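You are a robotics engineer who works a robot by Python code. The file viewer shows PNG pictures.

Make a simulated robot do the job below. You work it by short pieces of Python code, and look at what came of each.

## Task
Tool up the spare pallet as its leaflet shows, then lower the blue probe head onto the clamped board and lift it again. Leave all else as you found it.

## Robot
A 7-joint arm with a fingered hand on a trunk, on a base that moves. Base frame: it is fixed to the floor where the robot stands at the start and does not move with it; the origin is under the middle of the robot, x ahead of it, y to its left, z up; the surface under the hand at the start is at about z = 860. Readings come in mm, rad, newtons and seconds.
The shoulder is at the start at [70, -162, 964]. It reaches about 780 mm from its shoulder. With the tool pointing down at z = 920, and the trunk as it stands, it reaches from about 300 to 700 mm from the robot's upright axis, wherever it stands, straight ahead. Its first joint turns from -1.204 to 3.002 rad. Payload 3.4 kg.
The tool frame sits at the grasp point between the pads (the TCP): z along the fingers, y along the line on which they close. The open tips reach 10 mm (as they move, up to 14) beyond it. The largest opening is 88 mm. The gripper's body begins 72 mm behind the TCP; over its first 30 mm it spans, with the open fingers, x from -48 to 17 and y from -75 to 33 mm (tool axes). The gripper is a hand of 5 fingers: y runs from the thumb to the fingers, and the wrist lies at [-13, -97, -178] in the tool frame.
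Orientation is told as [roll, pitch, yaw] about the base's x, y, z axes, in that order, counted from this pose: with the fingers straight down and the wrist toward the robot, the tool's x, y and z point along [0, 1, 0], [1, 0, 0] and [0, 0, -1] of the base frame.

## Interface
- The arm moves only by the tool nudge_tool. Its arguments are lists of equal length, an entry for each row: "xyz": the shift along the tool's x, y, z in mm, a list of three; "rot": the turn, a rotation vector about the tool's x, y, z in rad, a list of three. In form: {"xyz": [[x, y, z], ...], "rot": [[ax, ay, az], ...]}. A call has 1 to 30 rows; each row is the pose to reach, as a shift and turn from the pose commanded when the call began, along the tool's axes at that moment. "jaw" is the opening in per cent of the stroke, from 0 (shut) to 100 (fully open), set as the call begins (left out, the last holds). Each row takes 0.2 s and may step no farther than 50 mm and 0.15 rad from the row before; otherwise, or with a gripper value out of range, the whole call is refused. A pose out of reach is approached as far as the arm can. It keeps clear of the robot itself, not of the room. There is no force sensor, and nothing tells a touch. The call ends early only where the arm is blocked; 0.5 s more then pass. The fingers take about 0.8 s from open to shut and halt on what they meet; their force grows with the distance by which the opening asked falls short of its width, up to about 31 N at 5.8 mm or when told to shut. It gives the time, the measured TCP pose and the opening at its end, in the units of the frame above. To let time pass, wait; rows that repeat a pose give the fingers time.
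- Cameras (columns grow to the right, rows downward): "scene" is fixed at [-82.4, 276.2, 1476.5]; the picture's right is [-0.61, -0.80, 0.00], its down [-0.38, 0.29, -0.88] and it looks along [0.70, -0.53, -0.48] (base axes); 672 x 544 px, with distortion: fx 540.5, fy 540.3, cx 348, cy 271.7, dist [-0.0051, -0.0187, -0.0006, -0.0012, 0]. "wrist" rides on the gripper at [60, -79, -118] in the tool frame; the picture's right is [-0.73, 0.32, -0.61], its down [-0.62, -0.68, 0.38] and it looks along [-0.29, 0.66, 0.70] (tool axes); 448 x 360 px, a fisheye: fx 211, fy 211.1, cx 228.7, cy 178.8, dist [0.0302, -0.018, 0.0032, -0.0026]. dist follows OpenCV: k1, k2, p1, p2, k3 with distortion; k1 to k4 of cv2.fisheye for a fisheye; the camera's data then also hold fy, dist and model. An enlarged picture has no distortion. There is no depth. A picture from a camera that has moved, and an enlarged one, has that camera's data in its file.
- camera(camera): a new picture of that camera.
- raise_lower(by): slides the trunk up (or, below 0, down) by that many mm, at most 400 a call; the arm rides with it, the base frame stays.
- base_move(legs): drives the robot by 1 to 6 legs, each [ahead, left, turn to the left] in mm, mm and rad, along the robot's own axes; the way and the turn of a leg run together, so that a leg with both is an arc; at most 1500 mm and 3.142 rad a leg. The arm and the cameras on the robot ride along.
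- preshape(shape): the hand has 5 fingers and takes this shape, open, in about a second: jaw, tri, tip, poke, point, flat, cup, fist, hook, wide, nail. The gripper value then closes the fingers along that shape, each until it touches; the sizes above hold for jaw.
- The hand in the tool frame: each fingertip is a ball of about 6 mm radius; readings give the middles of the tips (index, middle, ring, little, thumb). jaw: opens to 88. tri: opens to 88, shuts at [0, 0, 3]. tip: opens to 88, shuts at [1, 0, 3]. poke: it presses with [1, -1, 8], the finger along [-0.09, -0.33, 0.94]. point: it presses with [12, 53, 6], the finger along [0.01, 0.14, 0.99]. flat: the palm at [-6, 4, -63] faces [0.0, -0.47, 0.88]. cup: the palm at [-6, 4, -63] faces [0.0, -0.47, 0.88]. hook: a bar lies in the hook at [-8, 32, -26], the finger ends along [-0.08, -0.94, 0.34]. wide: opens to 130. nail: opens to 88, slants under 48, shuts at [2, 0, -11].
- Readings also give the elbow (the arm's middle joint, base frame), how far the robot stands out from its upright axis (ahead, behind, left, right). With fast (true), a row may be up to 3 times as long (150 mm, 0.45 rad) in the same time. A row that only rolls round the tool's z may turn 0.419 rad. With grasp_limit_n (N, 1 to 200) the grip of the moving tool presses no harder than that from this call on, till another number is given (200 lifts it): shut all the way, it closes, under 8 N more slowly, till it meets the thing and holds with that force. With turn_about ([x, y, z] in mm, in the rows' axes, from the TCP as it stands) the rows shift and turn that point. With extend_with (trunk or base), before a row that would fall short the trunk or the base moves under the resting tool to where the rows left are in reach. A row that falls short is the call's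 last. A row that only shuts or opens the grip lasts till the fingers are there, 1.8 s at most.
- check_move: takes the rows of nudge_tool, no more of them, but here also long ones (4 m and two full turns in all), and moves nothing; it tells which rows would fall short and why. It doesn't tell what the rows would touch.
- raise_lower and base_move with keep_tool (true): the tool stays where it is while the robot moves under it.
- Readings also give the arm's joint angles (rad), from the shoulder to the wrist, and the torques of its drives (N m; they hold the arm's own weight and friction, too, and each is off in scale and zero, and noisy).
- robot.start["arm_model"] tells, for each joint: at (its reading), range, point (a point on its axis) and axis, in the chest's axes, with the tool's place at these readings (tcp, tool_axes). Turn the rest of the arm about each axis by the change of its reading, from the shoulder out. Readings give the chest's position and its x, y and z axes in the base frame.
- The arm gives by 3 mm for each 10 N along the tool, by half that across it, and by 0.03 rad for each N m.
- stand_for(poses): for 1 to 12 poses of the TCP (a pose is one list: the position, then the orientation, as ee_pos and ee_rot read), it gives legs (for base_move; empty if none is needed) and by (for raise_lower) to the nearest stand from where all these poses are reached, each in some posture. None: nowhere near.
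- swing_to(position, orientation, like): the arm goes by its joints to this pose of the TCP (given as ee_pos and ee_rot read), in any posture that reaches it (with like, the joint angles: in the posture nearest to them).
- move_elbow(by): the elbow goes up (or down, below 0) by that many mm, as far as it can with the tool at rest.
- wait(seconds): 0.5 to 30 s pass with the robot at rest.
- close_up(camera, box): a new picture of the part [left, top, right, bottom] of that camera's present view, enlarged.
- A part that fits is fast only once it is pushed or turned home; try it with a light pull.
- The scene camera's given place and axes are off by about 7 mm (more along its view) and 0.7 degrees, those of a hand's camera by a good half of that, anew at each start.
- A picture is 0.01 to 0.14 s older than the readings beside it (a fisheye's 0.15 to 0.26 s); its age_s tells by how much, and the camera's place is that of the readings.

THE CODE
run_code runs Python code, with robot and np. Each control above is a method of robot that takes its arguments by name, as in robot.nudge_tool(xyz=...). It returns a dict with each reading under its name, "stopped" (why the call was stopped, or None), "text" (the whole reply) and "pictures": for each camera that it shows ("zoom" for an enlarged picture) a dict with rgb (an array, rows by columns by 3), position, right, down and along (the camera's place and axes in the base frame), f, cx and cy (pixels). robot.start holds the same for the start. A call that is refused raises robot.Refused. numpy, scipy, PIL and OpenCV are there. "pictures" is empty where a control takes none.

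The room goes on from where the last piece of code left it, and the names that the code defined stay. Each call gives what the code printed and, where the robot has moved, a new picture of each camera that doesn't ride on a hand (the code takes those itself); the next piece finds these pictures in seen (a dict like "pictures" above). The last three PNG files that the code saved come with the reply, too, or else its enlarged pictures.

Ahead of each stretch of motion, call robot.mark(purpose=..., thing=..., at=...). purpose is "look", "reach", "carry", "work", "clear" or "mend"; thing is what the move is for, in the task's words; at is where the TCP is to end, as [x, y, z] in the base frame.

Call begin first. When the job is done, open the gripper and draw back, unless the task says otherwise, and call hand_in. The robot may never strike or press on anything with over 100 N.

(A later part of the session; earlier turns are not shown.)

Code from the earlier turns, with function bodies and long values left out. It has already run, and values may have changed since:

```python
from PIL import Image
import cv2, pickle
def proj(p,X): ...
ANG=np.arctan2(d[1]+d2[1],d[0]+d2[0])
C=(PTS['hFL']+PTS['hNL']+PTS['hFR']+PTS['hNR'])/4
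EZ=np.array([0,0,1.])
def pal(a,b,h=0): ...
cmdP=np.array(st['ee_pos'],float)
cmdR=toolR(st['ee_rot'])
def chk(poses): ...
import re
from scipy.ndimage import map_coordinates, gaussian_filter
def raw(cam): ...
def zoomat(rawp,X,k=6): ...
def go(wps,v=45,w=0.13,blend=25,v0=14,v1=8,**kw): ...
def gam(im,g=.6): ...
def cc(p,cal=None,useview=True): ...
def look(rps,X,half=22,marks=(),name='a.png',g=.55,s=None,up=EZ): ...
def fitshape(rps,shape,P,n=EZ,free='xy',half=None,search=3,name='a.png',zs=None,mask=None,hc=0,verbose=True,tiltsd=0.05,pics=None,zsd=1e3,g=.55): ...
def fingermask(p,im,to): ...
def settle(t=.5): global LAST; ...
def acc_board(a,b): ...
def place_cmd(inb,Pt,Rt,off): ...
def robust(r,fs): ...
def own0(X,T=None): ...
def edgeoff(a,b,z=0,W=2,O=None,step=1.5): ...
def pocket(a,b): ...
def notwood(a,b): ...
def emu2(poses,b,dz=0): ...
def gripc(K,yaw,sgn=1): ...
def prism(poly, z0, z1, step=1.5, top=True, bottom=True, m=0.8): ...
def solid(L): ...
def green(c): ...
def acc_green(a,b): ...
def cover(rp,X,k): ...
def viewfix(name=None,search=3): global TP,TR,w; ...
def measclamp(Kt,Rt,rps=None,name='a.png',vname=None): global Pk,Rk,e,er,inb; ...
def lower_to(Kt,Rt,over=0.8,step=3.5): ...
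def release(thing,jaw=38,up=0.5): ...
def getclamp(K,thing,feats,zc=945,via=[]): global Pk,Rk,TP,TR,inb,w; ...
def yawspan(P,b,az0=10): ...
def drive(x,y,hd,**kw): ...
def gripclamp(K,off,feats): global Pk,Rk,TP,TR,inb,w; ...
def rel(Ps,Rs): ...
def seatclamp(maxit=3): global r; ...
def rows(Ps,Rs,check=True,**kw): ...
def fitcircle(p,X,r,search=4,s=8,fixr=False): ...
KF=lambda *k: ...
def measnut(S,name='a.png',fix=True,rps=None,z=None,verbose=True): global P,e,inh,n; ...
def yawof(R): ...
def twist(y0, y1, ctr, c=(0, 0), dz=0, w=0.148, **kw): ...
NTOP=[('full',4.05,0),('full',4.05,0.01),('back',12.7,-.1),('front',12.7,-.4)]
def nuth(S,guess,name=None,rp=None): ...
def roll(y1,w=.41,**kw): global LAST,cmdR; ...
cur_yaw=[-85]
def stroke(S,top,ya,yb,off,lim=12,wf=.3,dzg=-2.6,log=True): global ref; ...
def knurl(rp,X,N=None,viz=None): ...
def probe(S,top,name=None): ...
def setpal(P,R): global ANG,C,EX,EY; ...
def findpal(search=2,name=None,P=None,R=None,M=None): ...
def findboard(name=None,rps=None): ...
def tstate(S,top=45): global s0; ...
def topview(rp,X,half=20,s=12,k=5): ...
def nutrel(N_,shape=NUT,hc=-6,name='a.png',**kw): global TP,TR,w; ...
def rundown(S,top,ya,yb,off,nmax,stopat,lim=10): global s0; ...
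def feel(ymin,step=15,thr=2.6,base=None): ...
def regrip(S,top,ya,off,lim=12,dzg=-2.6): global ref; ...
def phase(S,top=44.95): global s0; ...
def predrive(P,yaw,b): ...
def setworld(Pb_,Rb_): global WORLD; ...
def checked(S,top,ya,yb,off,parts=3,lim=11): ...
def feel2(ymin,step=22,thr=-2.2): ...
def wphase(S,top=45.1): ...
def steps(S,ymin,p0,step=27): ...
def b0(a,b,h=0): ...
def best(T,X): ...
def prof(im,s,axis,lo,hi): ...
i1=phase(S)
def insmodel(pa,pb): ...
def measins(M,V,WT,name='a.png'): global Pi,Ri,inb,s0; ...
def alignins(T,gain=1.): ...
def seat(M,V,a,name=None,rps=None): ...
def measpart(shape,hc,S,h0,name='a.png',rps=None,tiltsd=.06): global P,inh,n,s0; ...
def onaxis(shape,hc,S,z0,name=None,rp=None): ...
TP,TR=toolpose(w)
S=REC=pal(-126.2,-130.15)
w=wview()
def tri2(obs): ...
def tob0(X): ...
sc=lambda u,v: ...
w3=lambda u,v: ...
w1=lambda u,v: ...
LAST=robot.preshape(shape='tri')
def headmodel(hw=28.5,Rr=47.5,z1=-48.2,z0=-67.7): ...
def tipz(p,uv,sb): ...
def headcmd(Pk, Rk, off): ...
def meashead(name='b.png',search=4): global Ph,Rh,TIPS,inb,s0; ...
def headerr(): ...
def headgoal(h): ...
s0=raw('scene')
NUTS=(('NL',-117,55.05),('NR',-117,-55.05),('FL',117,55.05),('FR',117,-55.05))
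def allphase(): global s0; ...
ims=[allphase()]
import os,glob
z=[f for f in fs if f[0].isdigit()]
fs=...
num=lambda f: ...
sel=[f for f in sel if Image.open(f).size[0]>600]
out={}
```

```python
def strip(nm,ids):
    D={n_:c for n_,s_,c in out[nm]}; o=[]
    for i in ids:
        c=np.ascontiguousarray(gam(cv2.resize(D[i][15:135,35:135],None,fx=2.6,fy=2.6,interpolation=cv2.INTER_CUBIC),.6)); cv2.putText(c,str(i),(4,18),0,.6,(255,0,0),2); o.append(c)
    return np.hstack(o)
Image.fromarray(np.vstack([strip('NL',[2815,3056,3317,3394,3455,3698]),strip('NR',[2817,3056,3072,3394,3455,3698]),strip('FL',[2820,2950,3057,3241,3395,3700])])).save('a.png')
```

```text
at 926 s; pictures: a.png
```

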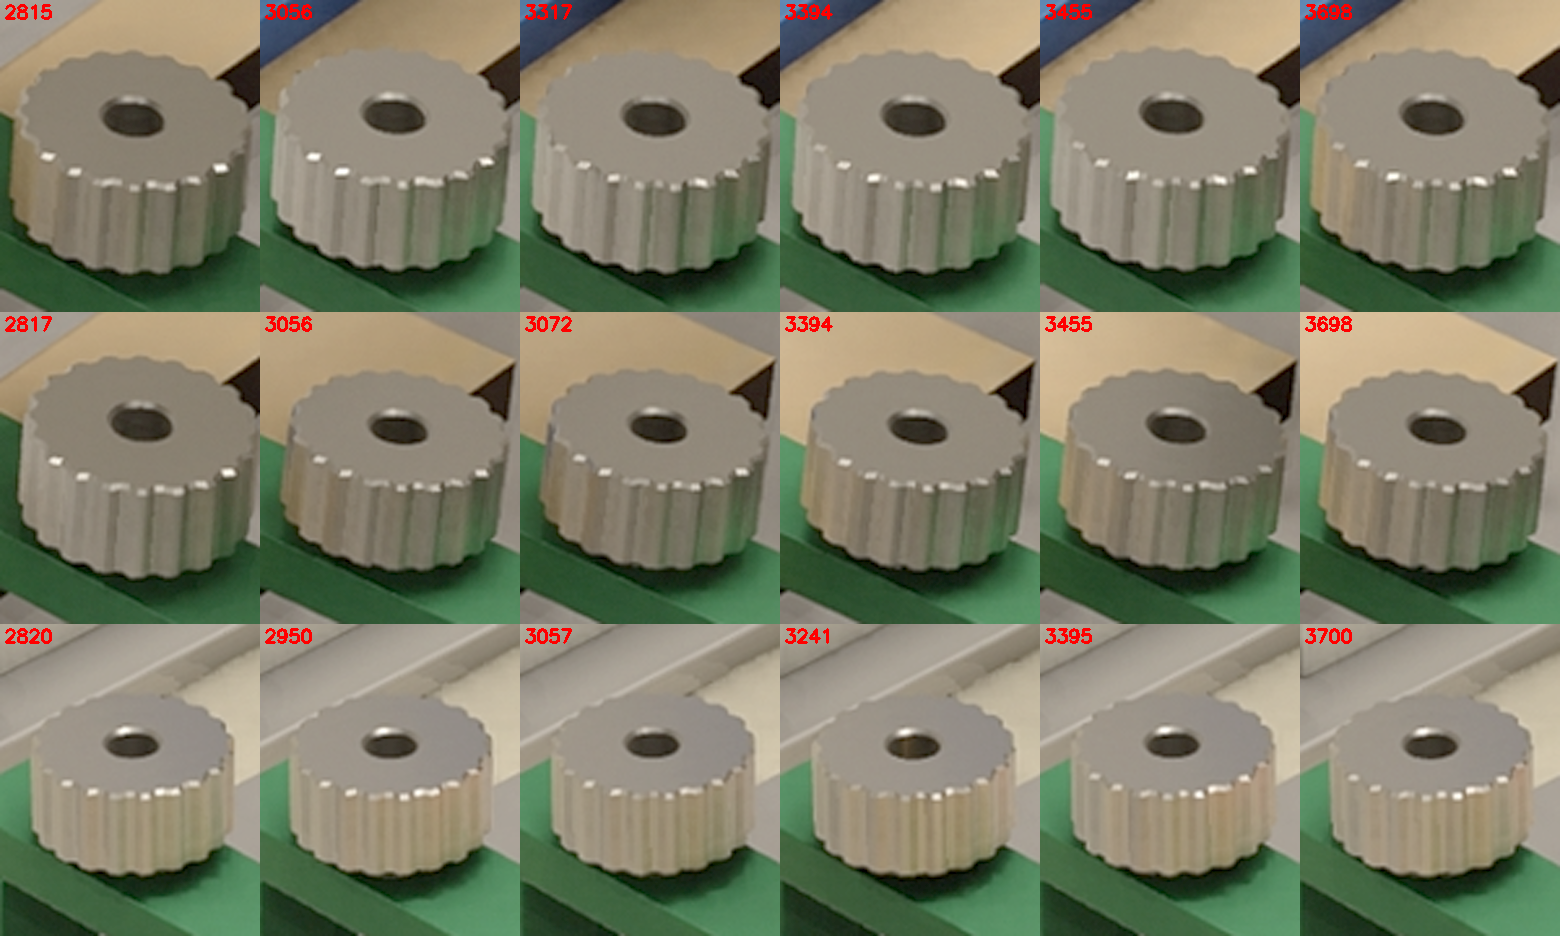

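```python
def series(nm,a,b,thr):
    X=pal(a,b,44.9); p=zoomat(s0,pal(a,b,39),6); u0,v0=proj(cc(p),pal(a,b,39))[0].astype(int); uh,vh=proj(cc(p),X)[0]-[u0-85,v0-75]
    th=np.radians(np.arange(0,360,1.)); rr=np.arange(10.5,15,.1)
    G=X+rr[:,None,None]*np.stack([np.cos(th),np.sin(th),0*th],-1)[None]; uv=proj(cc(p),G.reshape(-1,3))-[u0-85,v0-75]
    refc=cv2.cvtColor(p['rgb'][v0-75:v0+95,u0-85:u0+85],cv2.COLOR_RGB2GRAY); iu,iv=int(round(uh)),int(round(vh)); T_=refc[iv-12:iv+13,iu-19:iu+20]
    d=X-cc(p)['position']; az=np.arctan2(d[1],d[0]); back=np.cos(th-az)>.35; o=[]
    for n_,s_,c in out[nm]:
        if s_<thr and n_ not in(2815,2816): continue
        g=cv2.cvtColor(c,cv2.COLOR_RGB2GRAY); m=cv2.matchTemplate(g,T_,cv2.TM_CCOEFF_NORMED); m=cv2.resize(m,None,fx=8,fy=8,interpolation=cv2.INTER_CUBIC); _,mx,_,loc=cv2.minMaxLoc(m)
        sh=(np.array(loc)+.5)/8-.5-[iu-19,iv-12]
        if mx<.9: continue
        f=gaussian_filter(gam(c,.6).astype(float),(.8,.8,0)); q=uv+sh
        im=np.stack([map_coordinates(f[...,k],[q[:,1],q[:,0]],order=1) for k in range(3)],-1).reshape(len(rr),len(th),3)
        gg=np.linalg.norm(im[2:]-im[:-2],axis=2); sl_=(rr[1:-1]>11.6)&(rr[1:-1]<13.6); wg=gg[sl_]**3; re_=(wg*rr[1:-1][sl_][:,None]).sum(0)/wg.sum(0)
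        re_=np.clip(re_-gaussian_filter(re_,8,mode='wrap'),-.4,.4)*back; z=(re_*np.exp(-20j*th)).sum()/back.sum()
        o.append((n_,round(float(np.degrees(-np.angle(z))/20),1),round(float(abs(z)),2)))
    print(nm,o)
series('NL',-117,55.05,.74); series('NR',-117,-55.05,.78); series('FL',117,55.05,.82)
print([num(f) for f in fs if f.endswith('_scene.png') and num(f)>3050])
```

```text
NL [(2815, -6.1, 0.14), (2816, -6.0, 0.14), (3035, -3.3, 0.11), (3056, -2.2, 0.1), (3066, -3.2, 0.11), (3070, -3.1, 0.13), (3317, 3.8, 0.12), (3394, 3.7, 0.14), (3455, 3.6, 0.15), (3459, 3.9, 0.14), (3479, 3.8, 0.14), (3648, 4.0, 0.14), (3658, 4.3, 0.14), (3660, 4.3, 0.15), (3661, 4.5, 0.15), (3662, 4.0, 0.14), (3663, 4.2, 0.15), (3671, 4.3, 0.15), (3678, 4.5, 0.15), (3679, 4.2, 0.15), (3682, 4.3, 0.14), (3683, 4.0, 0.14), (3688, 4.5, 0.14), (3689, 4.2, 0.15), (3692, 4.3, 0.14), (3693, 4.0, 0.14), (3698, 4.5, 0.14), (3699, 4.2, 0.15), (3702, 4.2, 0.14), (3703, 4.0, 0.14)]
NR [(2815, 8.5, 0.06), (2816, 8.5, 0.07), (3056, 8.7, 0.14), (3072, -9.0, 0.14), (3394, -5.6, 0.12), (3412, -5.3, 0.13), (3423, -5.5, 0.14), (3425, -5.5, 0.13), (3436, -4.9, 0.13), (3438, -4.8, 0.13), (3451, -4.7, 0.14), (3453, -4.7, 0.14), (3455, -4.6, 0.14), (3459, -4.7, 0.14), (3468, -4.8, 0.14), (3470, -4.7, 0.14), (3476, -4.8, 0.13), (3477, -4.7, 0.13), (3479, -4.9, 0.14), (3493, -4.7, 0.14), (3648, -4.4, 0.13), (3658, -4.4, 0.14), (3660, -4.5, 0.13), (3661, -4.4, 0.14), (3662, -4.6, 0.14), (3663, -4.5, 0.14), (3670, -4.7, 0.14), (3678, -4.6, 0.14), (3679, -4.5, 0.14), (3682, -4.5, 0.13), (3683, -4.6, 0.14), (3688, -4.6, 0.14), (3689, -4.5, 0.14), (3692, -4.5, 0.13), (3693, -4.6, 0.14), (3698, -4.4, 0.14), (3699, -4.5, 0.14), (3702, -4.5, 0.13), (3703, -4.6, 0.14)]
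FL [(2806, -8.6, 0.14), (2819, -8.6, 0.12), (2820, -8.4, 0.11), (2821, -8.5, 0.12), (2822, -8.7, 0.12), (2824, -8.4, 0.13), (2903, -8.3, 0.13), (2921, -8.4, 0.12), (2938, -8.8, 0.13), (2950, -8.5, 0.13), (2964, -8.1, 0.13), (2966, -8.1, 0.12), (3040, -7.8, 0.13), (3057, -6.8, 0.12), (3068, -6.9, 0.12), (3071, -7.2, 0.12), (3207, -6.9, 0.12), (3218, -6.5, 0.12), (3229, -5.3, 0.11), (3241, -3.7, 0.12), (3313, -1.3, 0.07), (3315, -1.2, 0.1), (3318, -1.6, 0.09), (3331, -1.6, 0.1), (3395, -1.3, 0.11), (3456, -1.2, 0.1), (3460, -1.0, 0.11), (3480, -1.2, 0.1), (3649, -1.0, 0.1), (3659, -1.3, 0.11), (3664, -0.2, 0.08), (3665, -1.1, 0.11), (3666, -1.0, 0.11), (3667, -1.1, 0.11), (3668, -1.0, 0.11), (3672, -0.8, 0.1), (3680, -1.1, 0.11), (3681, -1.1, 0.11), (3684, -0.7, 0.09), (3685, -1.2, 0.11), (3690, -1.1, 0.11), (3691, -1.2, 0.11), (3694, -0.3, 0.08), (3695, -1.1, 0.1), (3700, -1.1, 0.11), (3701, -1.1, 0.11), (3704, -0.3, 0.09), (3705, -1.2, 0.1)]
[3055, 3073, 3176, 3185, 3189, 3194, 3197, 3201, 3209, 3212, 3220, 3223, 3231, 3237, 3242, 3247, 3249, 3251, 3256, 3265, 3268, 3277, 3280, 3291, 3298, 3303, 3306, 3311, 3321, 3328, 3333, 3338, 3382, 3393, 3406, 3414, 3417, 3427, 3430, 3440, 3445, 3454, 3474, 3483, 3492, 3499, 3513, 3521, 3525, 3535, 3537, 3541, 3553, 3556, 3566, 3569, 3577, 3584, 3594, 3597, 3608, 3617, 3621, 3630, 3633, 3642, 3647, 3676, 3677, 3687, 3697, 3706]
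at 926 s; pictures: 3710_zoom.png, 3711_zoom.png, 3712_zoom.png
```

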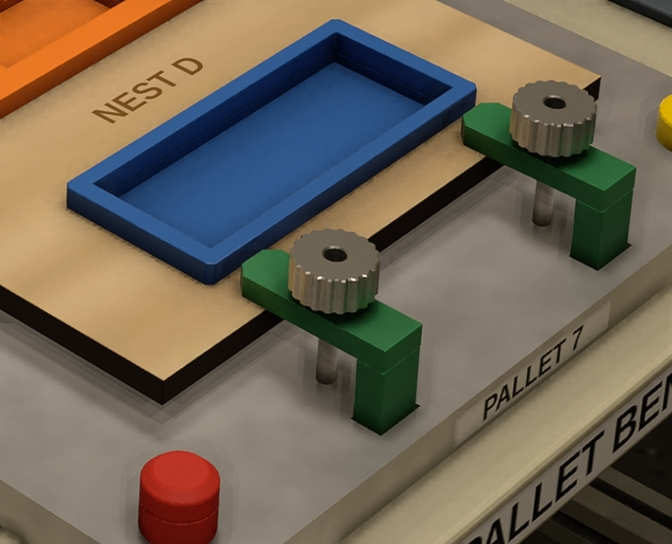

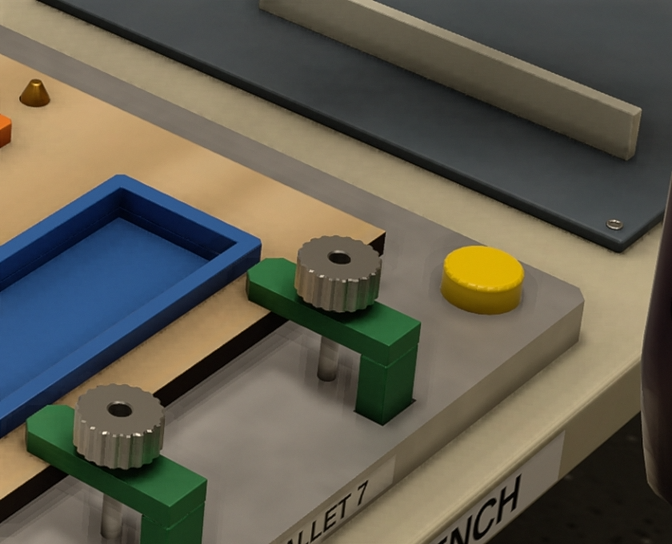

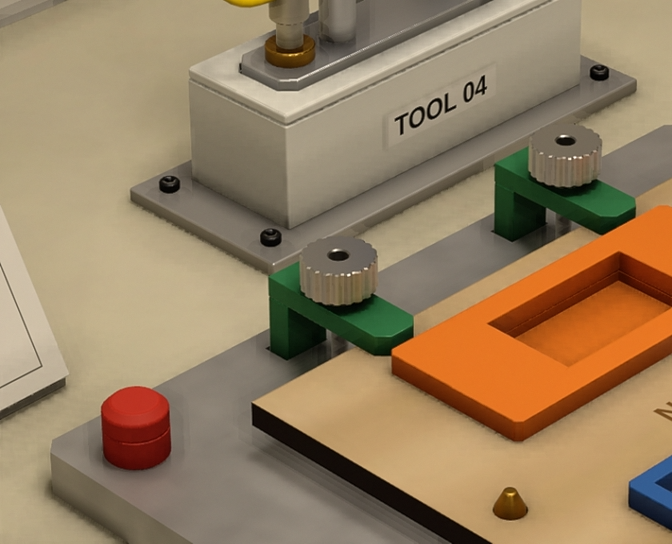

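```python
b=(LAST['robot x, y, heading'][0],LAST['robot x, y, heading'][1],np.degrees(LAST['robot x, y, heading'][2]))
for nm,a_,b_ in NUTS: print(nm,yawspan(pal(a_,b_,42),b,60),yawspan(pal(a_,b_,42),b,90))
```

```text
NL [None, None] [50, 270]
NR [50, 240] [50, 270]
FL [-70, 120] [-70, 120]
FR [-90, 120] [-90, 120]
at 926 s; pictures: scene
```

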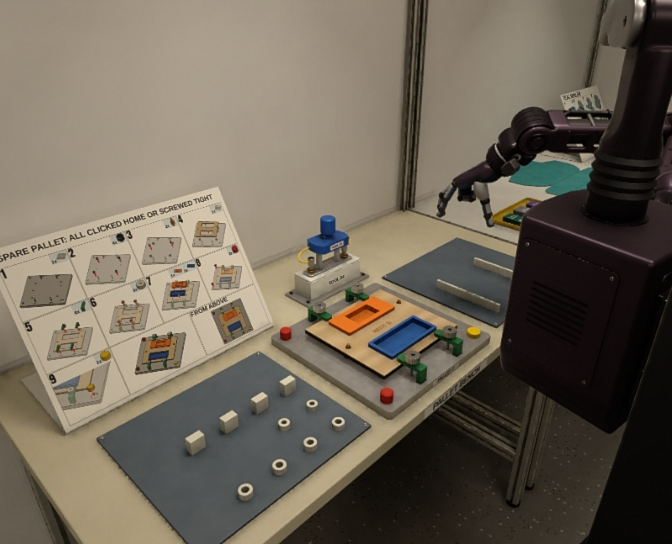

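```python
def goto_nut(nm,a_,b_,yw,off,zc=62):
    global S
    S=pal(a_,b_); robot.mark(purpose='mend',thing='knurled nut (%s), crept back'%nm,at=(S+42*EZ).tolist())
    P0=cmdP.copy(); Pt=S+54*EZ+off
    wp=[([P0[0],P0[1],C[2]+zc+4],None)] if P0[2]<C[2]+zc else []
    go(wp+[([Pt[0],Pt[1],C[2]+zc+6],yw),(Pt,yw)],blend=10,jaw=45,w=.148); cur_yaw[0]=yw; settle()
    viewfix(search=4); e_=S+42*EZ-TP; print('corr',e_)
    P1=cmdP+e_*[.85,.85,1]; rows([P1+5*EZ,P1],[cmdR]*2,check=False)
goto_nut('near right',-117,-55.05,95,np.array([-1,3,-.5]))
rows([cmdP],[cmdR],jaw=0,grasp_limit_n=10); settle(); p0=wphase(S)
roll(81,.2); settle(); p1=wphase(S); s0=raw('scene'); look([s0,w],S+42*EZ,30,[],'a.png');
```

```text
t 928.1 pos [474.2, -383.1, 931.4] rot [-0.004, -0.002, 1.662] w 39.9 stopped None
view inliers [229] of [794] x [ 1.24 -1.52  0.39] [-0.06  0.62  0.89]
corr [ -0.92  -1.54 -11.95]
view inliers [219] of [788] x [ 1.58 -2.18  0.57] [-1.88 -0.68  0.28]
  yaw 95 phase (-4.0, 0.138) h 44.99 TP-S [-0.52  0.23 43.23] w 17.6 [[6.8, 14.5, 4.0], [-7.1, 15.0, 3.0], [0.3, -16.3, 1.5]]
view inliers [246] of [828] x [ 2.54 -0.33 -0.48] [-1.7  -1.12 -0.97]
  yaw 81 phase (-8.7, 0.04) h 44.02 TP-S [-1.12  0.51 42.1 ] w 17.1 [[8.2, 12.3, 4.2], [-7.3, 15.3, 4.8], [-2.1, -17.2, 2.3]]
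at 933 s; pictures: scene, a.png
```

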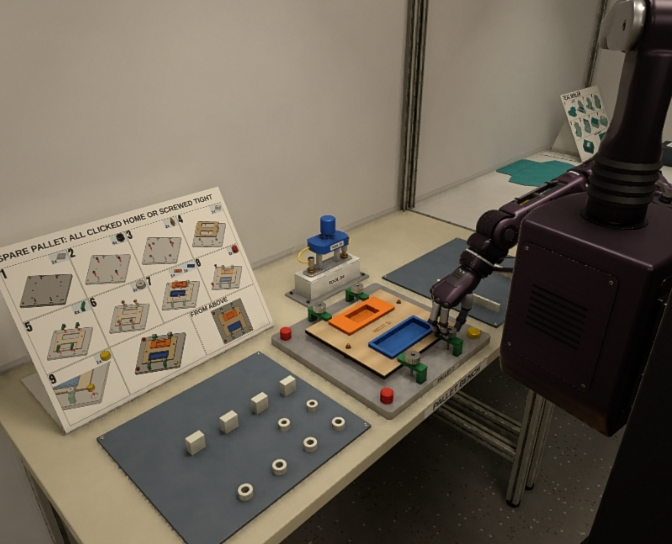

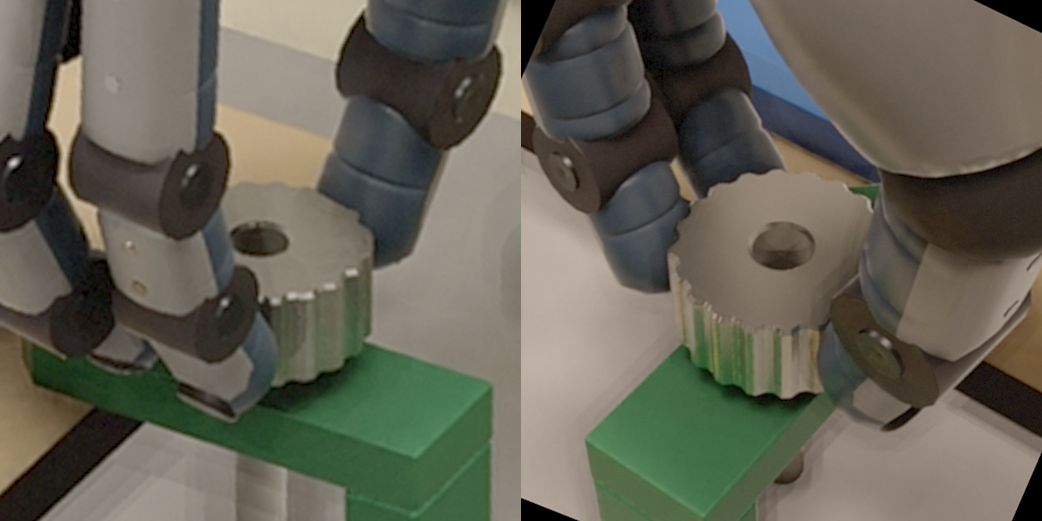

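```python
def wphase2(S,top=45.0,fresh=True):
    if fresh: viewfix()
    Pn_,_=fitshape([w],NTOP,S+top*EZ,EZ,free='xy',hc=-6,half=21,mask=fingermask,search=2,name=None,g=.7)
    k=knurl(w,Pn_,20); print('  yaw',cur_yaw[0],'phase',k,'TP-S',TP-S,'w',LAST['width'],[LAST['fingertips'][i] for i in(0,1,4)]); return k[0]
wphase2(S,fresh=False); wphase2(S); print(knurl(s0,S+44.9*EZ,20))
i1=look([s0],S+39*EZ,17,[],None,s=10); Image.fromarray(np.vstack([ims[-1][:,340:680],i1])).save('b.png')
```

```text
yaw 81 phase (-3.4, 0.164) TP-S [-1.12  0.51 42.1 ] w 17.1 [[8.2, 12.3, 4.2], [-7.3, 15.3, 4.8], [-2.1, -17.2, 2.3]]
view inliers [240] of [828] x [ 2.53 -0.33 -0.47] [-1.72 -1.07 -0.92]
  yaw 81 phase (-3.8, 0.17) TP-S [-1.14  0.52 42.1 ] w 17.1 [[8.2, 12.3, 4.2], [-7.3, 15.3, 4.8], [-2.1, -17.2, 2.3]]
(-7.1, 0.09)
Traceback (most recent call last):
  File "code238", line 6, in <module>
    i1=look([s0],S+39*EZ,17,[],None,s=10); Image.fromarray(np.vstack([ims[-1][:,340:680],i1])).save('b.png')
                                                           ~~~~~~~~~^^^^^^^^^^^^^^^^^^^^^^^^^
ValueError: all the input array dimensions except for the concatenation axis must match exactly, but along dimension 1, the array at index 0 has size 340 and the array at index 1 has size 341
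at 933 s; pictures: 3777_zoom.png, 3778_zoom.png, 3779_zoom.png
```

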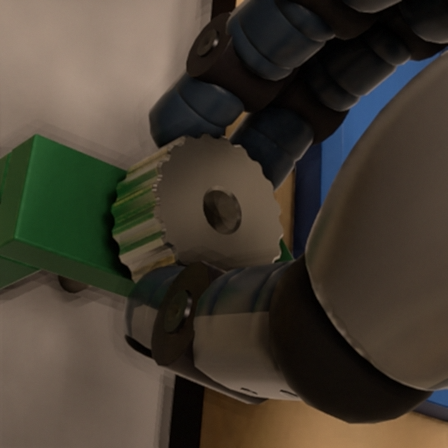

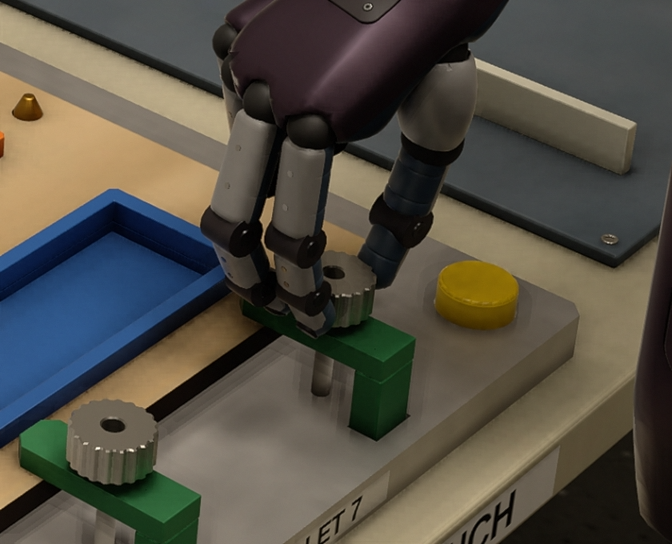

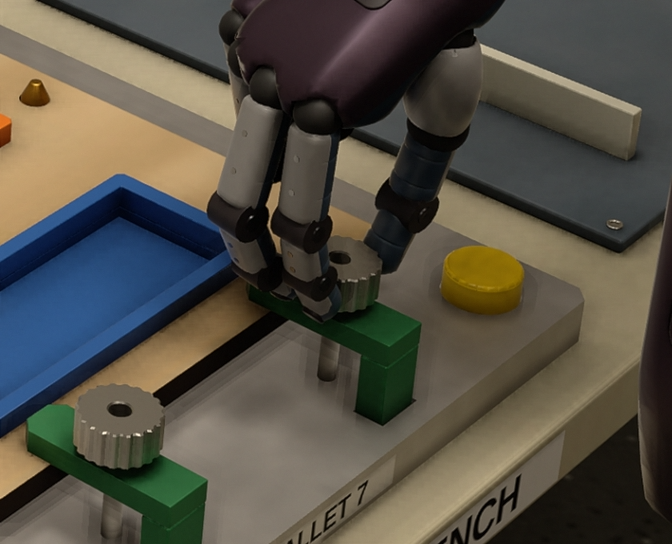

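```python
roll(66,.2,grasp_limit_n=20); settle(); p2=wphase2(S); s0=raw('scene'); print(knurl(s0,S+44.9*EZ,20))
i1=look([s0],S+39*EZ,17,[],None,s=10); Image.fromarray(np.vstack([ims[-1][:,341:682],i1])).save('b.png'); findpal(2)
```

```text
view inliers [292] of [828] x [ 0.96 -1.55 -1.21] [0.92 0.96 0.76]
  yaw 66 phase (7.3, 0.176) TP-S [-1.7   0.42 42.74] w 14.6 [[8.8, 12.2, 4.1], [-8.3, 14.2, 2.7], [-0.3, -15.8, 2.3]]
(5.8, 0.071)
pallet inliers [308] of [434] x [ 0.01 -0.    0.  ] [-0.    0.    0.06]
pallet moved 0.01 mm 0.00 deg; from start a -6.2 b 8.0 turn -0.64
at 934 s; pictures: scene, b.png
```

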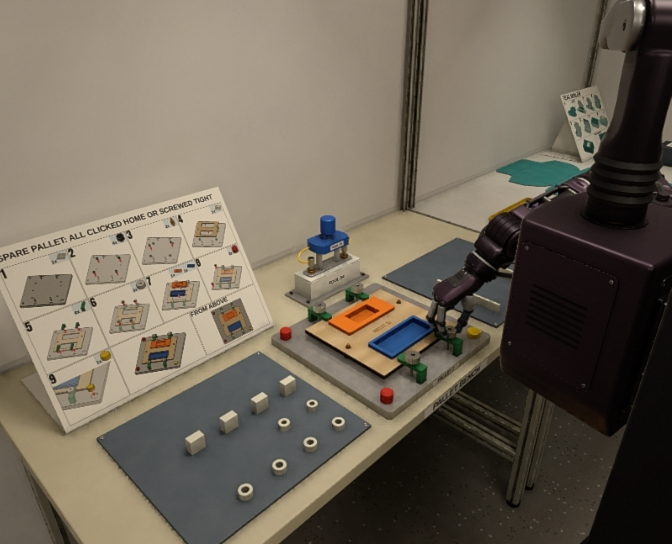

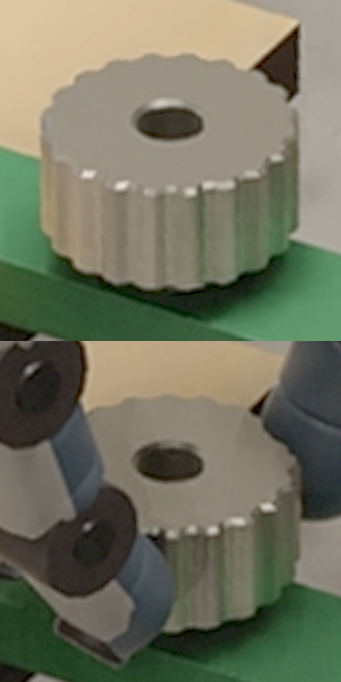

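```python
def nip(S,ymin,p0,step=13,nmax=6):
    tot=0
    for i in range(nmax):
        if cur_yaw[0]-step<ymin-1e-6: return False,p0
        roll(cur_yaw[0]-step,.25); settle(); p=wphase2(S); dp=(p-p0+15.5)%18-15.5; p0=p; tot+=dp; f=LAST['fingertips']
        print('     turned',round(dp,1),'sum',round(tot,1))
        if (abs(dp)<2.5 and (i>0 or f[4][0]<-2)) or abs(f[4][0])>4.3 or LAST['width']<13: return True,p
    return False,p0
offc=cmdP-(S+42.3*EZ)-(TP-S-42.3*EZ)*[.6,.6,1]
regrip(S,44.9,115,offc,19); settle(); p0=wphase2(S)
tight,p0=nip(S,55,p0); print(tight); s0=raw('scene'); findpal(2); look([s0,w],S+42*EZ,30,[],'a.png');
```

```text
regrip 18.7 [ 0.83 -0.66  0.44] [[7.3, 13.7, 2.1], [-7.7, 14.0, 3.2], [0.1, -17.2, 2.3]]
view inliers [218] of [719] x [ 2.54 -1.43  0.48] [-0.84  0.13  1.64]
  yaw 115 phase (7.4, 0.138) TP-S [ 0.54  0.02 42.11] w 18.4 [[7.3, 15.0, 3.6], [-8.7, 14.2, 4.5], [0.1, -17.2, 2.3]]
view inliers [220] of [779] x [ 1.53 -0.31 -0.35] [-1.42 -0.69  1.14]
  yaw 102 phase (8.4, 0.133) TP-S [ 0.29  0.29 42.19] w 16.1 [[9.5, 12.6, 3.6], [-7.2, 14.4, 3.4], [-1.8, -16.1, 2.2]]
     turned 1.0 sum 1.0
view inliers [249] of [828] x [-0.01 -1.55  0.14] [-1.1  -1.15  1.25]
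  yaw 89 phase (5.2, 0.154) TP-S [ 0.64  0.31 42.13] w 15.7 [[8.0, 14.8, 3.0], [-7.6, 12.9, 2.5], [-1.0, -16.7, 2.4]]
     turned -3.2 sum -2.2
view inliers [221] of [828] x [ 3.19  0.08 -1.23] [-2.44  0.06 -0.7 ]
  yaw 76 phase (0.0, 0.168) TP-S [ 1.24  0.43 40.64] w 15.9 [[8.0, 14.8, 3.0], [-7.1, 14.0, 3.4], [-2.2, -18.0, 1.7]]
     turned -5.2 sum -7.4
view inliers [292] of [828] x [ 0.99 -1.89  0.62] [1.7  0.21 0.13]
  yaw 63 phase (-3.7, 0.178) TP-S [ 2.13 -0.53 41.86] w 16.0 [[8.0, 14.8, 3.0], [-6.9, 12.8, 2.9], [-1.9, -15.9, 1.8]]
     turned -3.7 sum -11.1
False
pallet inliers [310] of [434] x [ 0. -0.  0.] [-0.    0.   -0.02]
pallet moved 0.00 mm -0.00 deg; from start a -6.2 b 8.0 turn -0.64
at 944 s; pictures: scene, a.png
```

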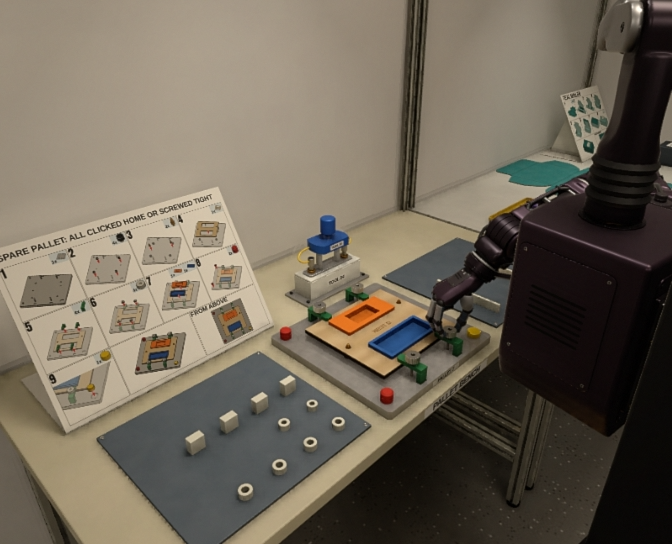

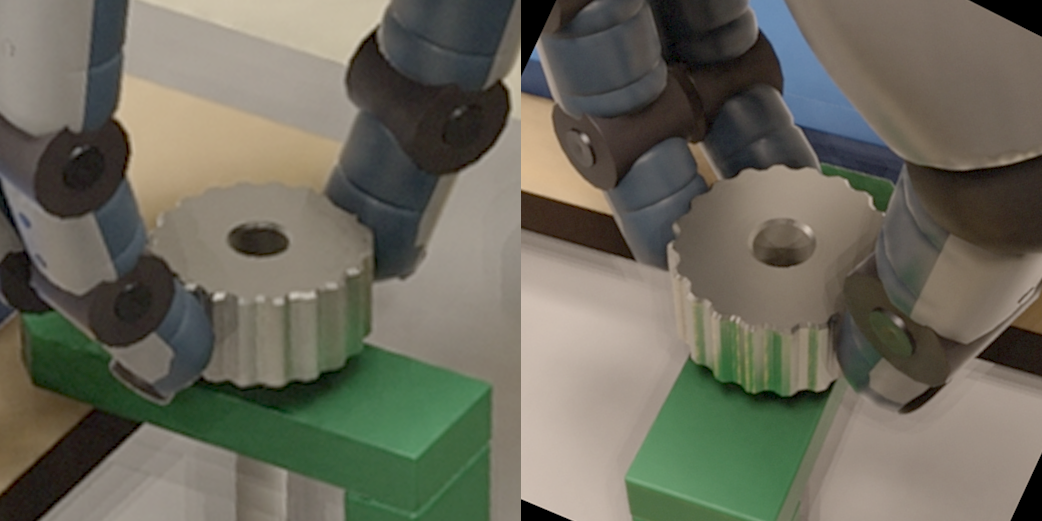

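```python
offc=cmdP-(S+42*EZ)-(TP-S-42*EZ)*[.5,.5,.5]
regrip(S,44.6,120,offc,21); settle(); p0=wphase2(S)
def nip(S,ymin,p0,step=14,nmax=6):
    tot=0; small=0
    for i in range(nmax):
        if cur_yaw[0]-step<ymin-1e-6: return False,p0
        roll(cur_yaw[0]-step,.25); settle(); p=wphase2(S); dp=(p-p0+15.5)%18-15.5; p0=p; tot+=dp; f=LAST['fingertips']
        print('     turned',round(dp,1),'sum',round(tot,1))
        small=small+1 if abs(dp)<1.8 else 0
        if (small>=2 and i>=2) or abs(f[4][0])>4.5 or LAST['width']<12.5 or np.hypot(*(TP-S)[:2])>3.2: return True,p
    return False,p0
tight,p0=nip(S,55,p0); print(tight); s0=raw('scene'); findpal(2); look([s0,w],S+42*EZ,30,[],'a.png');
```

```text
regrip 20.2 [1.69 0.97 0.67] [[7.1, 14.9, 2.9], [-8.1, 13.4, 3.2], [1.7, -16.7, 1.6]]
view inliers [206] of [683] x [1.74 0.3  0.05] [-0.55  0.28  2.06]
  yaw 120 phase (-0.3, 0.128) TP-S [-0.28  0.05 41.53] w 18.8 [[7.5, 14.0, 3.8], [-8.1, 13.4, 3.2], [-0.1, -17.6, 1.7]]
view inliers [187] of [765] x [ 0.97 -1.86 -0.17] [-1.13  1.48  1.56]
  yaw 106 phase (-2.9, 0.145) TP-S [-0.92  0.38 42.2 ] w 15.3 [[8.9, 12.7, 3.3], [-9.3, 13.5, 2.5], [-2.5, -16.9, 2.8]]
     turned -2.6 sum -2.6
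view inliers [238] of [828] x [ 1.01 -2.07  0.49] [-0.92 -0.21  0.14]
  yaw 92 phase (-3.9, 0.186) TP-S [-0.38  0.26 42.08] w 14.5 [[8.7, 12.4, 3.1], [-9.5, 13.5, 4.1], [-4.1, -15.7, 2.5]]
     turned -1.0 sum -3.6
view inliers [240] of [828] x [ 0.68 -0.63  0.17] [-1.59 -0.51 -0.04]
  yaw 78 phase (-6.9, 0.15) TP-S [ 4.64 -0.34 40.59] w 15.9 [[5.4, 15.7, 3.1], [-7.7, 9.6, 3.0], [-1.6, -16.1, 1.9]]
     turned -3.0 sum -6.6
True
pallet inliers [309] of [434] x [-0. -0.  0.] [-0.    0.   -0.02]
pallet moved 0.00 mm -0.00 deg; from start a -6.2 b 8.0 turn -0.64
at 953 s; pictures: scene, a.png
```

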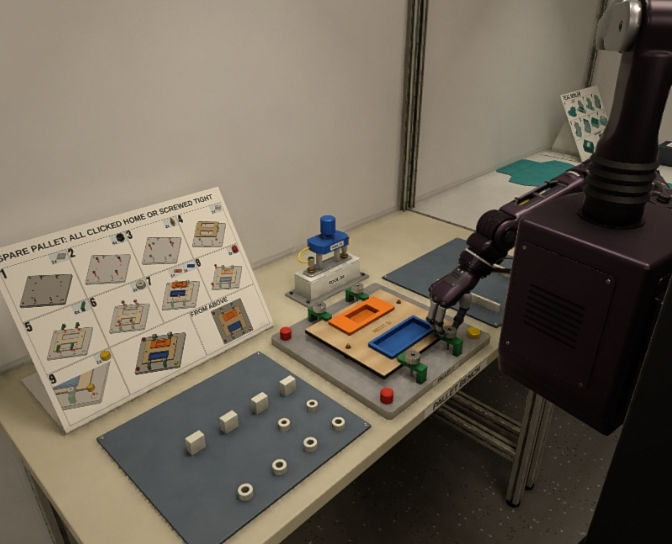

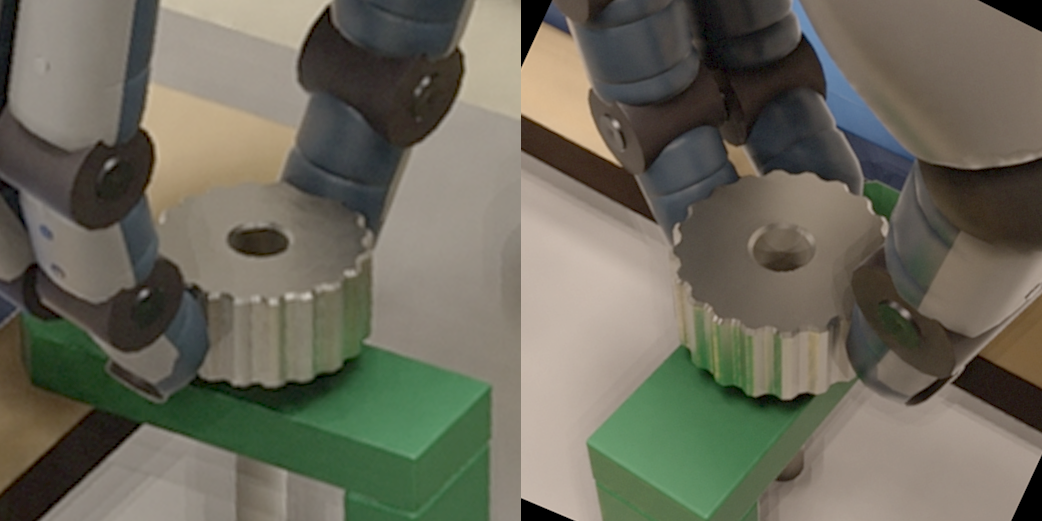

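```python
print(NUTS,[pal(a,b) for n,a,b in NUTS],C,np.degrees(ANG))
im=allphase(); Image.fromarray(im).save('b.png')
Image.fromarray(s0['rgb']).save('c.png')
```

```text
(('NL', -117, 55.05), ('NR', -117, -55.05), ('FL', 117, 55.05), ('FR', 117, -55.05)) [array([ 456.67, -277.71,  877.05]), array([ 473.74, -386.48,  877.05]), array([ 687.84, -241.43,  877.05]), array([ 704.91, -350.2 ,  877.05])] [ 580.79 -313.95  877.05] 8.919895964321372
t 952.6 [4.4, -7.7, -0.3, 4.6]
at 953 s; pictures: b.png, c.png
```

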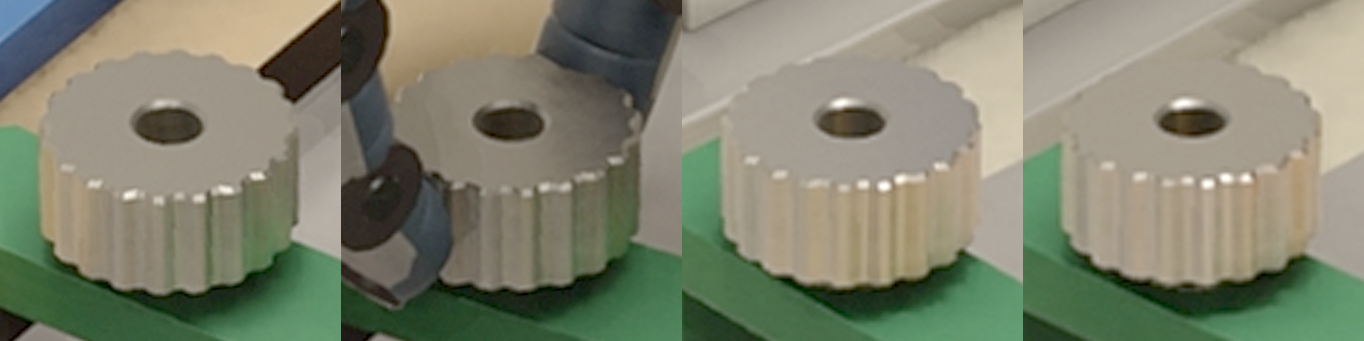

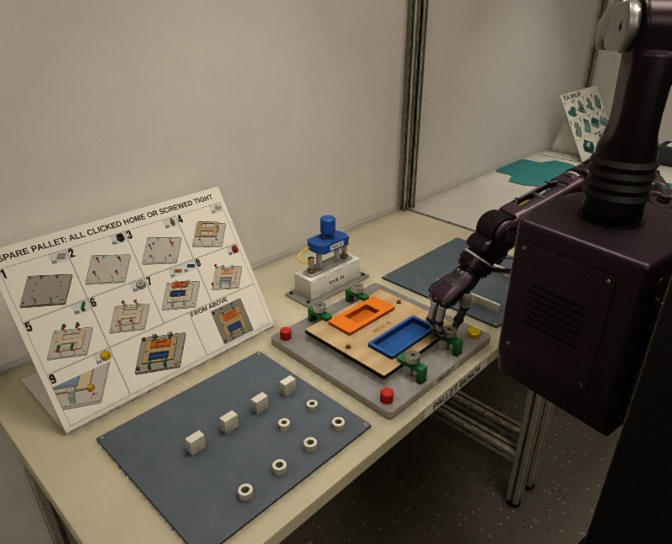

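```python
release('knurled nut (NR)',jaw=45,up=1)
goto_nut('NL',-117,55.05,110,np.array([-1,2.5,-.5]))
settle(); viewfix(); print('TP-S',TP-S, 'TP-cmd',TP-cmdP)
s0=raw('scene'); look([s0,w],S+42*EZ,30,[],'a.png');
```

```text
t 955.7 pos [455.3, -275.6, 930.4] rot [0.0, 0.004, 1.919] w 39.4 stopped None
view inliers [188] of [477] x [ 2.14  0.42 -0.03] [0.21 0.67 1.01]
corr [  0.04  -0.55 -12.48]
view inliers [183] of [472] x [ 0.74 -0.72  0.4 ] [0.43 0.54 0.82]
TP-S [ 0.69  0.41 42.  ] TP-cmd [ 1.65 -1.62  0.98]
at 957 s; pictures: scene, a.png
```

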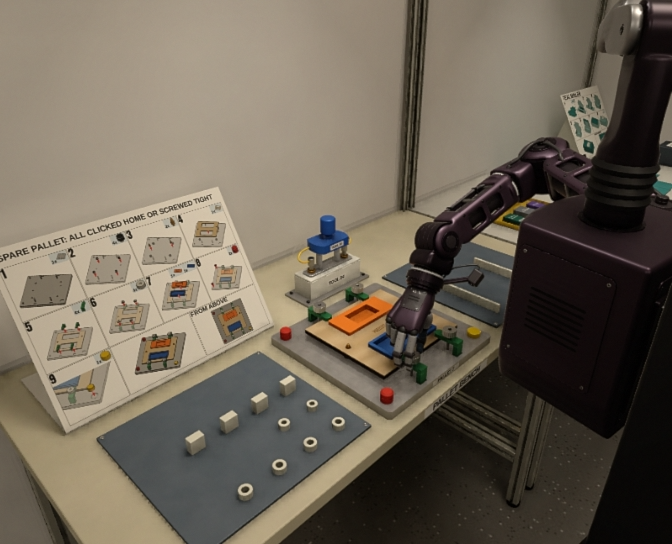

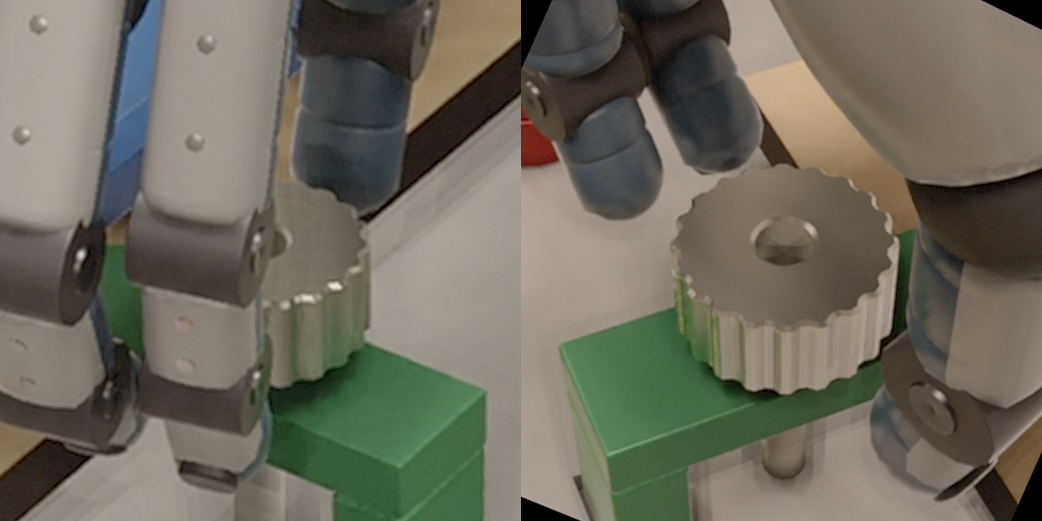

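```python
p_=wphase2(S,fresh=False)
rows([cmdP],[cmdR],jaw=0,grasp_limit_n=19); settle(); p0=wphase2(S)
done,p0=nip(S,62,p0,step=13,nmax=3); print(done)
s0=raw('scene'); findpal(); look([s0,w],S+42*EZ,30,[],'a.png');
```

```text
yaw 110 phase (3.1, 0.133) TP-S [ 0.69  0.41 42.  ] w 39.4 [[7.4, 26.2, 4.0], [-8.5, 25.1, 2.7], [-0.3, -27.2, 3.2]]
view inliers [164] of [472] x [ 0.76 -1.08 -0.03] [0.13 0.73 1.02]
  yaw 110 phase (3.9, 0.171) TP-S [ 1.15 -0.21 41.24] w 15.8 [[9.2, 14.6, 2.6], [-9.9, 14.0, 2.2], [-0.1, -15.5, 1.8]]
view inliers [180] of [512] x [ 0.85 -1.21 -0.35] [-0.59  1.2   0.64]
  yaw 97 phase (5.7, 0.115) TP-S [ 0.26 -0.22 41.62] w 15.7 [[8.0, 13.2, 2.4], [-6.4, 14.3, 3.5], [-3.1, -16.8, 2.3]]
     turned 1.8 sum 1.8
view inliers [187] of [601] x [ 1.63 -0.73  0.13] [0.6  1.06 0.21]
  yaw 84 phase (-4.7, 0.148) TP-S [ 0.14 -0.19 41.59] w 16.0 [[7.0, 13.5, 2.6], [-8.1, 13.5, 2.7], [-3.1, -16.8, 2.3]]
     turned -10.4 sum -8.6
view inliers [199] of [653] x [ 0.87 -1.45  0.81] [0.62 0.47 0.05]
  yaw 71 phase (4.5, 0.153) TP-S [ 1.24 -0.29 41.44] w 16.1 [[7.0, 13.5, 2.6], [-7.5, 13.4, 2.4], [-1.0, -15.3, 1.2]]
     turned -8.8 sum -17.4
False
pallet inliers [302] of [434] x [-0.  0.  0.] [-0.    0.   -0.04]
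pallet moved 0.00 mm -0.00 deg; from start a -6.2 b 8.0 turn -0.64
at 963 s; pictures: scene, a.png
```

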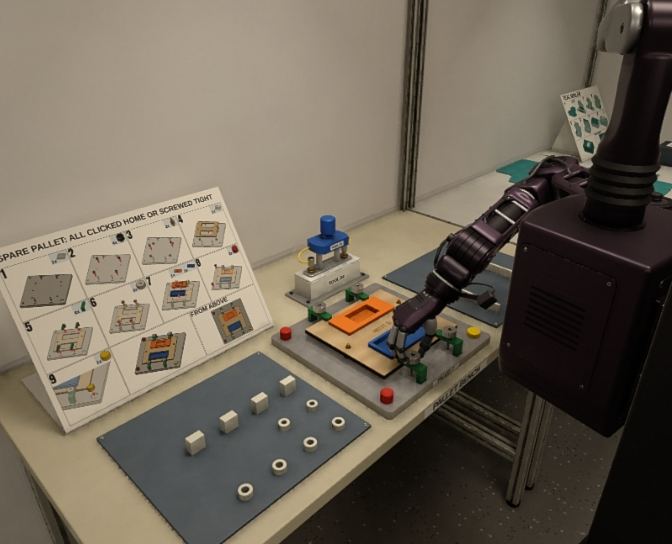

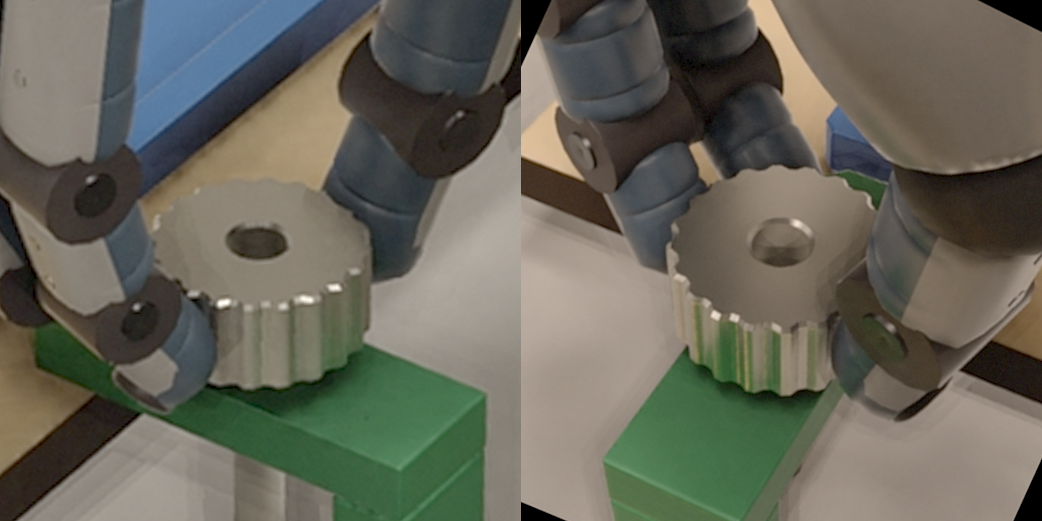

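```python
print(chk([(cmdP,58)])['text'][:100])
done,p0=nip(S,57,p0,step=12,nmax=1); print(done)
s0=raw('scene'); findpal(); print(knurl(s0,S+44.9*EZ,20)); look([s0,w],S+42*EZ,30,[],'a.png');
```

```text
every row is in reach
fingertips at the last pose, as now bent (base frame): [[457.0, -261.0, 915.0]
view inliers [227] of [692] x [ 0.32 -0.66 -0.64] [1.49 0.68 1.51]
  yaw 59 phase (8.6, 0.028) TP-S [ 0.44  5.37 41.71] w 8.2 [[6.0, 8.9, 2.6], [-8.1, 10.2, 2.9], [11.4, 8.6, -5.1]]
     turned -13.9 sum -13.9
True
pallet inliers [305] of [434] x [-0.04 -0.07  0.  ] [-0.    0.    0.29]
pallet moved 0.08 mm 0.02 deg; from start a -6.3 b 7.9 turn -0.62
(-8.9, 0.011)
at 964 s; pictures: scene, a.png
```

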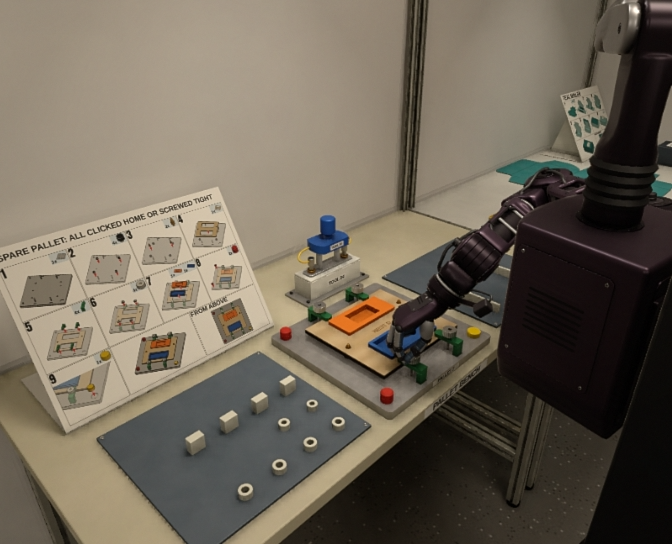

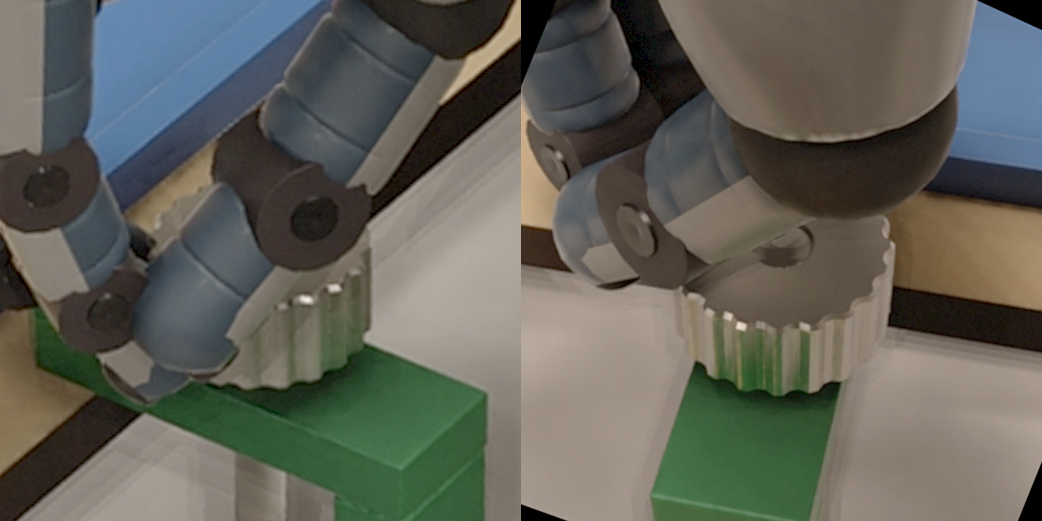

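```python
robot.mark(purpose='clear',thing='knurled nut (NL)',at=(cmdP+26*EZ).tolist())
d=(TP-S)*[1,1,0]*.5
rows([cmdP+d+5*EZ,cmdP+d+14*EZ],[cmdR]*2,grasp_limit_n=4,check=False)
print(LAST['fingertips'])
rows([cmdP+12*EZ],[cmdR],jaw=45,check=False); settle()
p=wphase2(S)
s0=raw('scene'); findpal(); print(knurl(s0,S+44.9*EZ,20)); look([s0,w],S+42*EZ,30,[],'a.png');
im=allphase()
```

```text
[[7.2, 6.3, 2.4], [-8.4, 5.3, 1.2], [-21.4, -3.1, -55.2], [-31.1, -5.6, -58.7], [0.8, -3.1, 1.0]]
view inliers [285] of [715] x [ 0.02 -2.02  0.44] [0.32 0.79 0.72]
  yaw 59 phase (3.2, 0.146) TP-S [-0.69  2.97 68.3 ] w 39.3 [[7.0, 26.5, 3.1], [-7.5, 26.3, 2.8], [0.4, -26.8, 3.3]]
pallet inliers [299] of [434] x [-0.   -0.03  0.  ] [-0.   0.   0.1]
pallet moved 0.03 mm 0.01 deg; from start a -6.3 b 7.9 turn -0.62
(2.7, 0.121)
t 966.1 [3.0, -5.4, -0.2, 4.7]
at 966 s; pictures: scene, a.png
```

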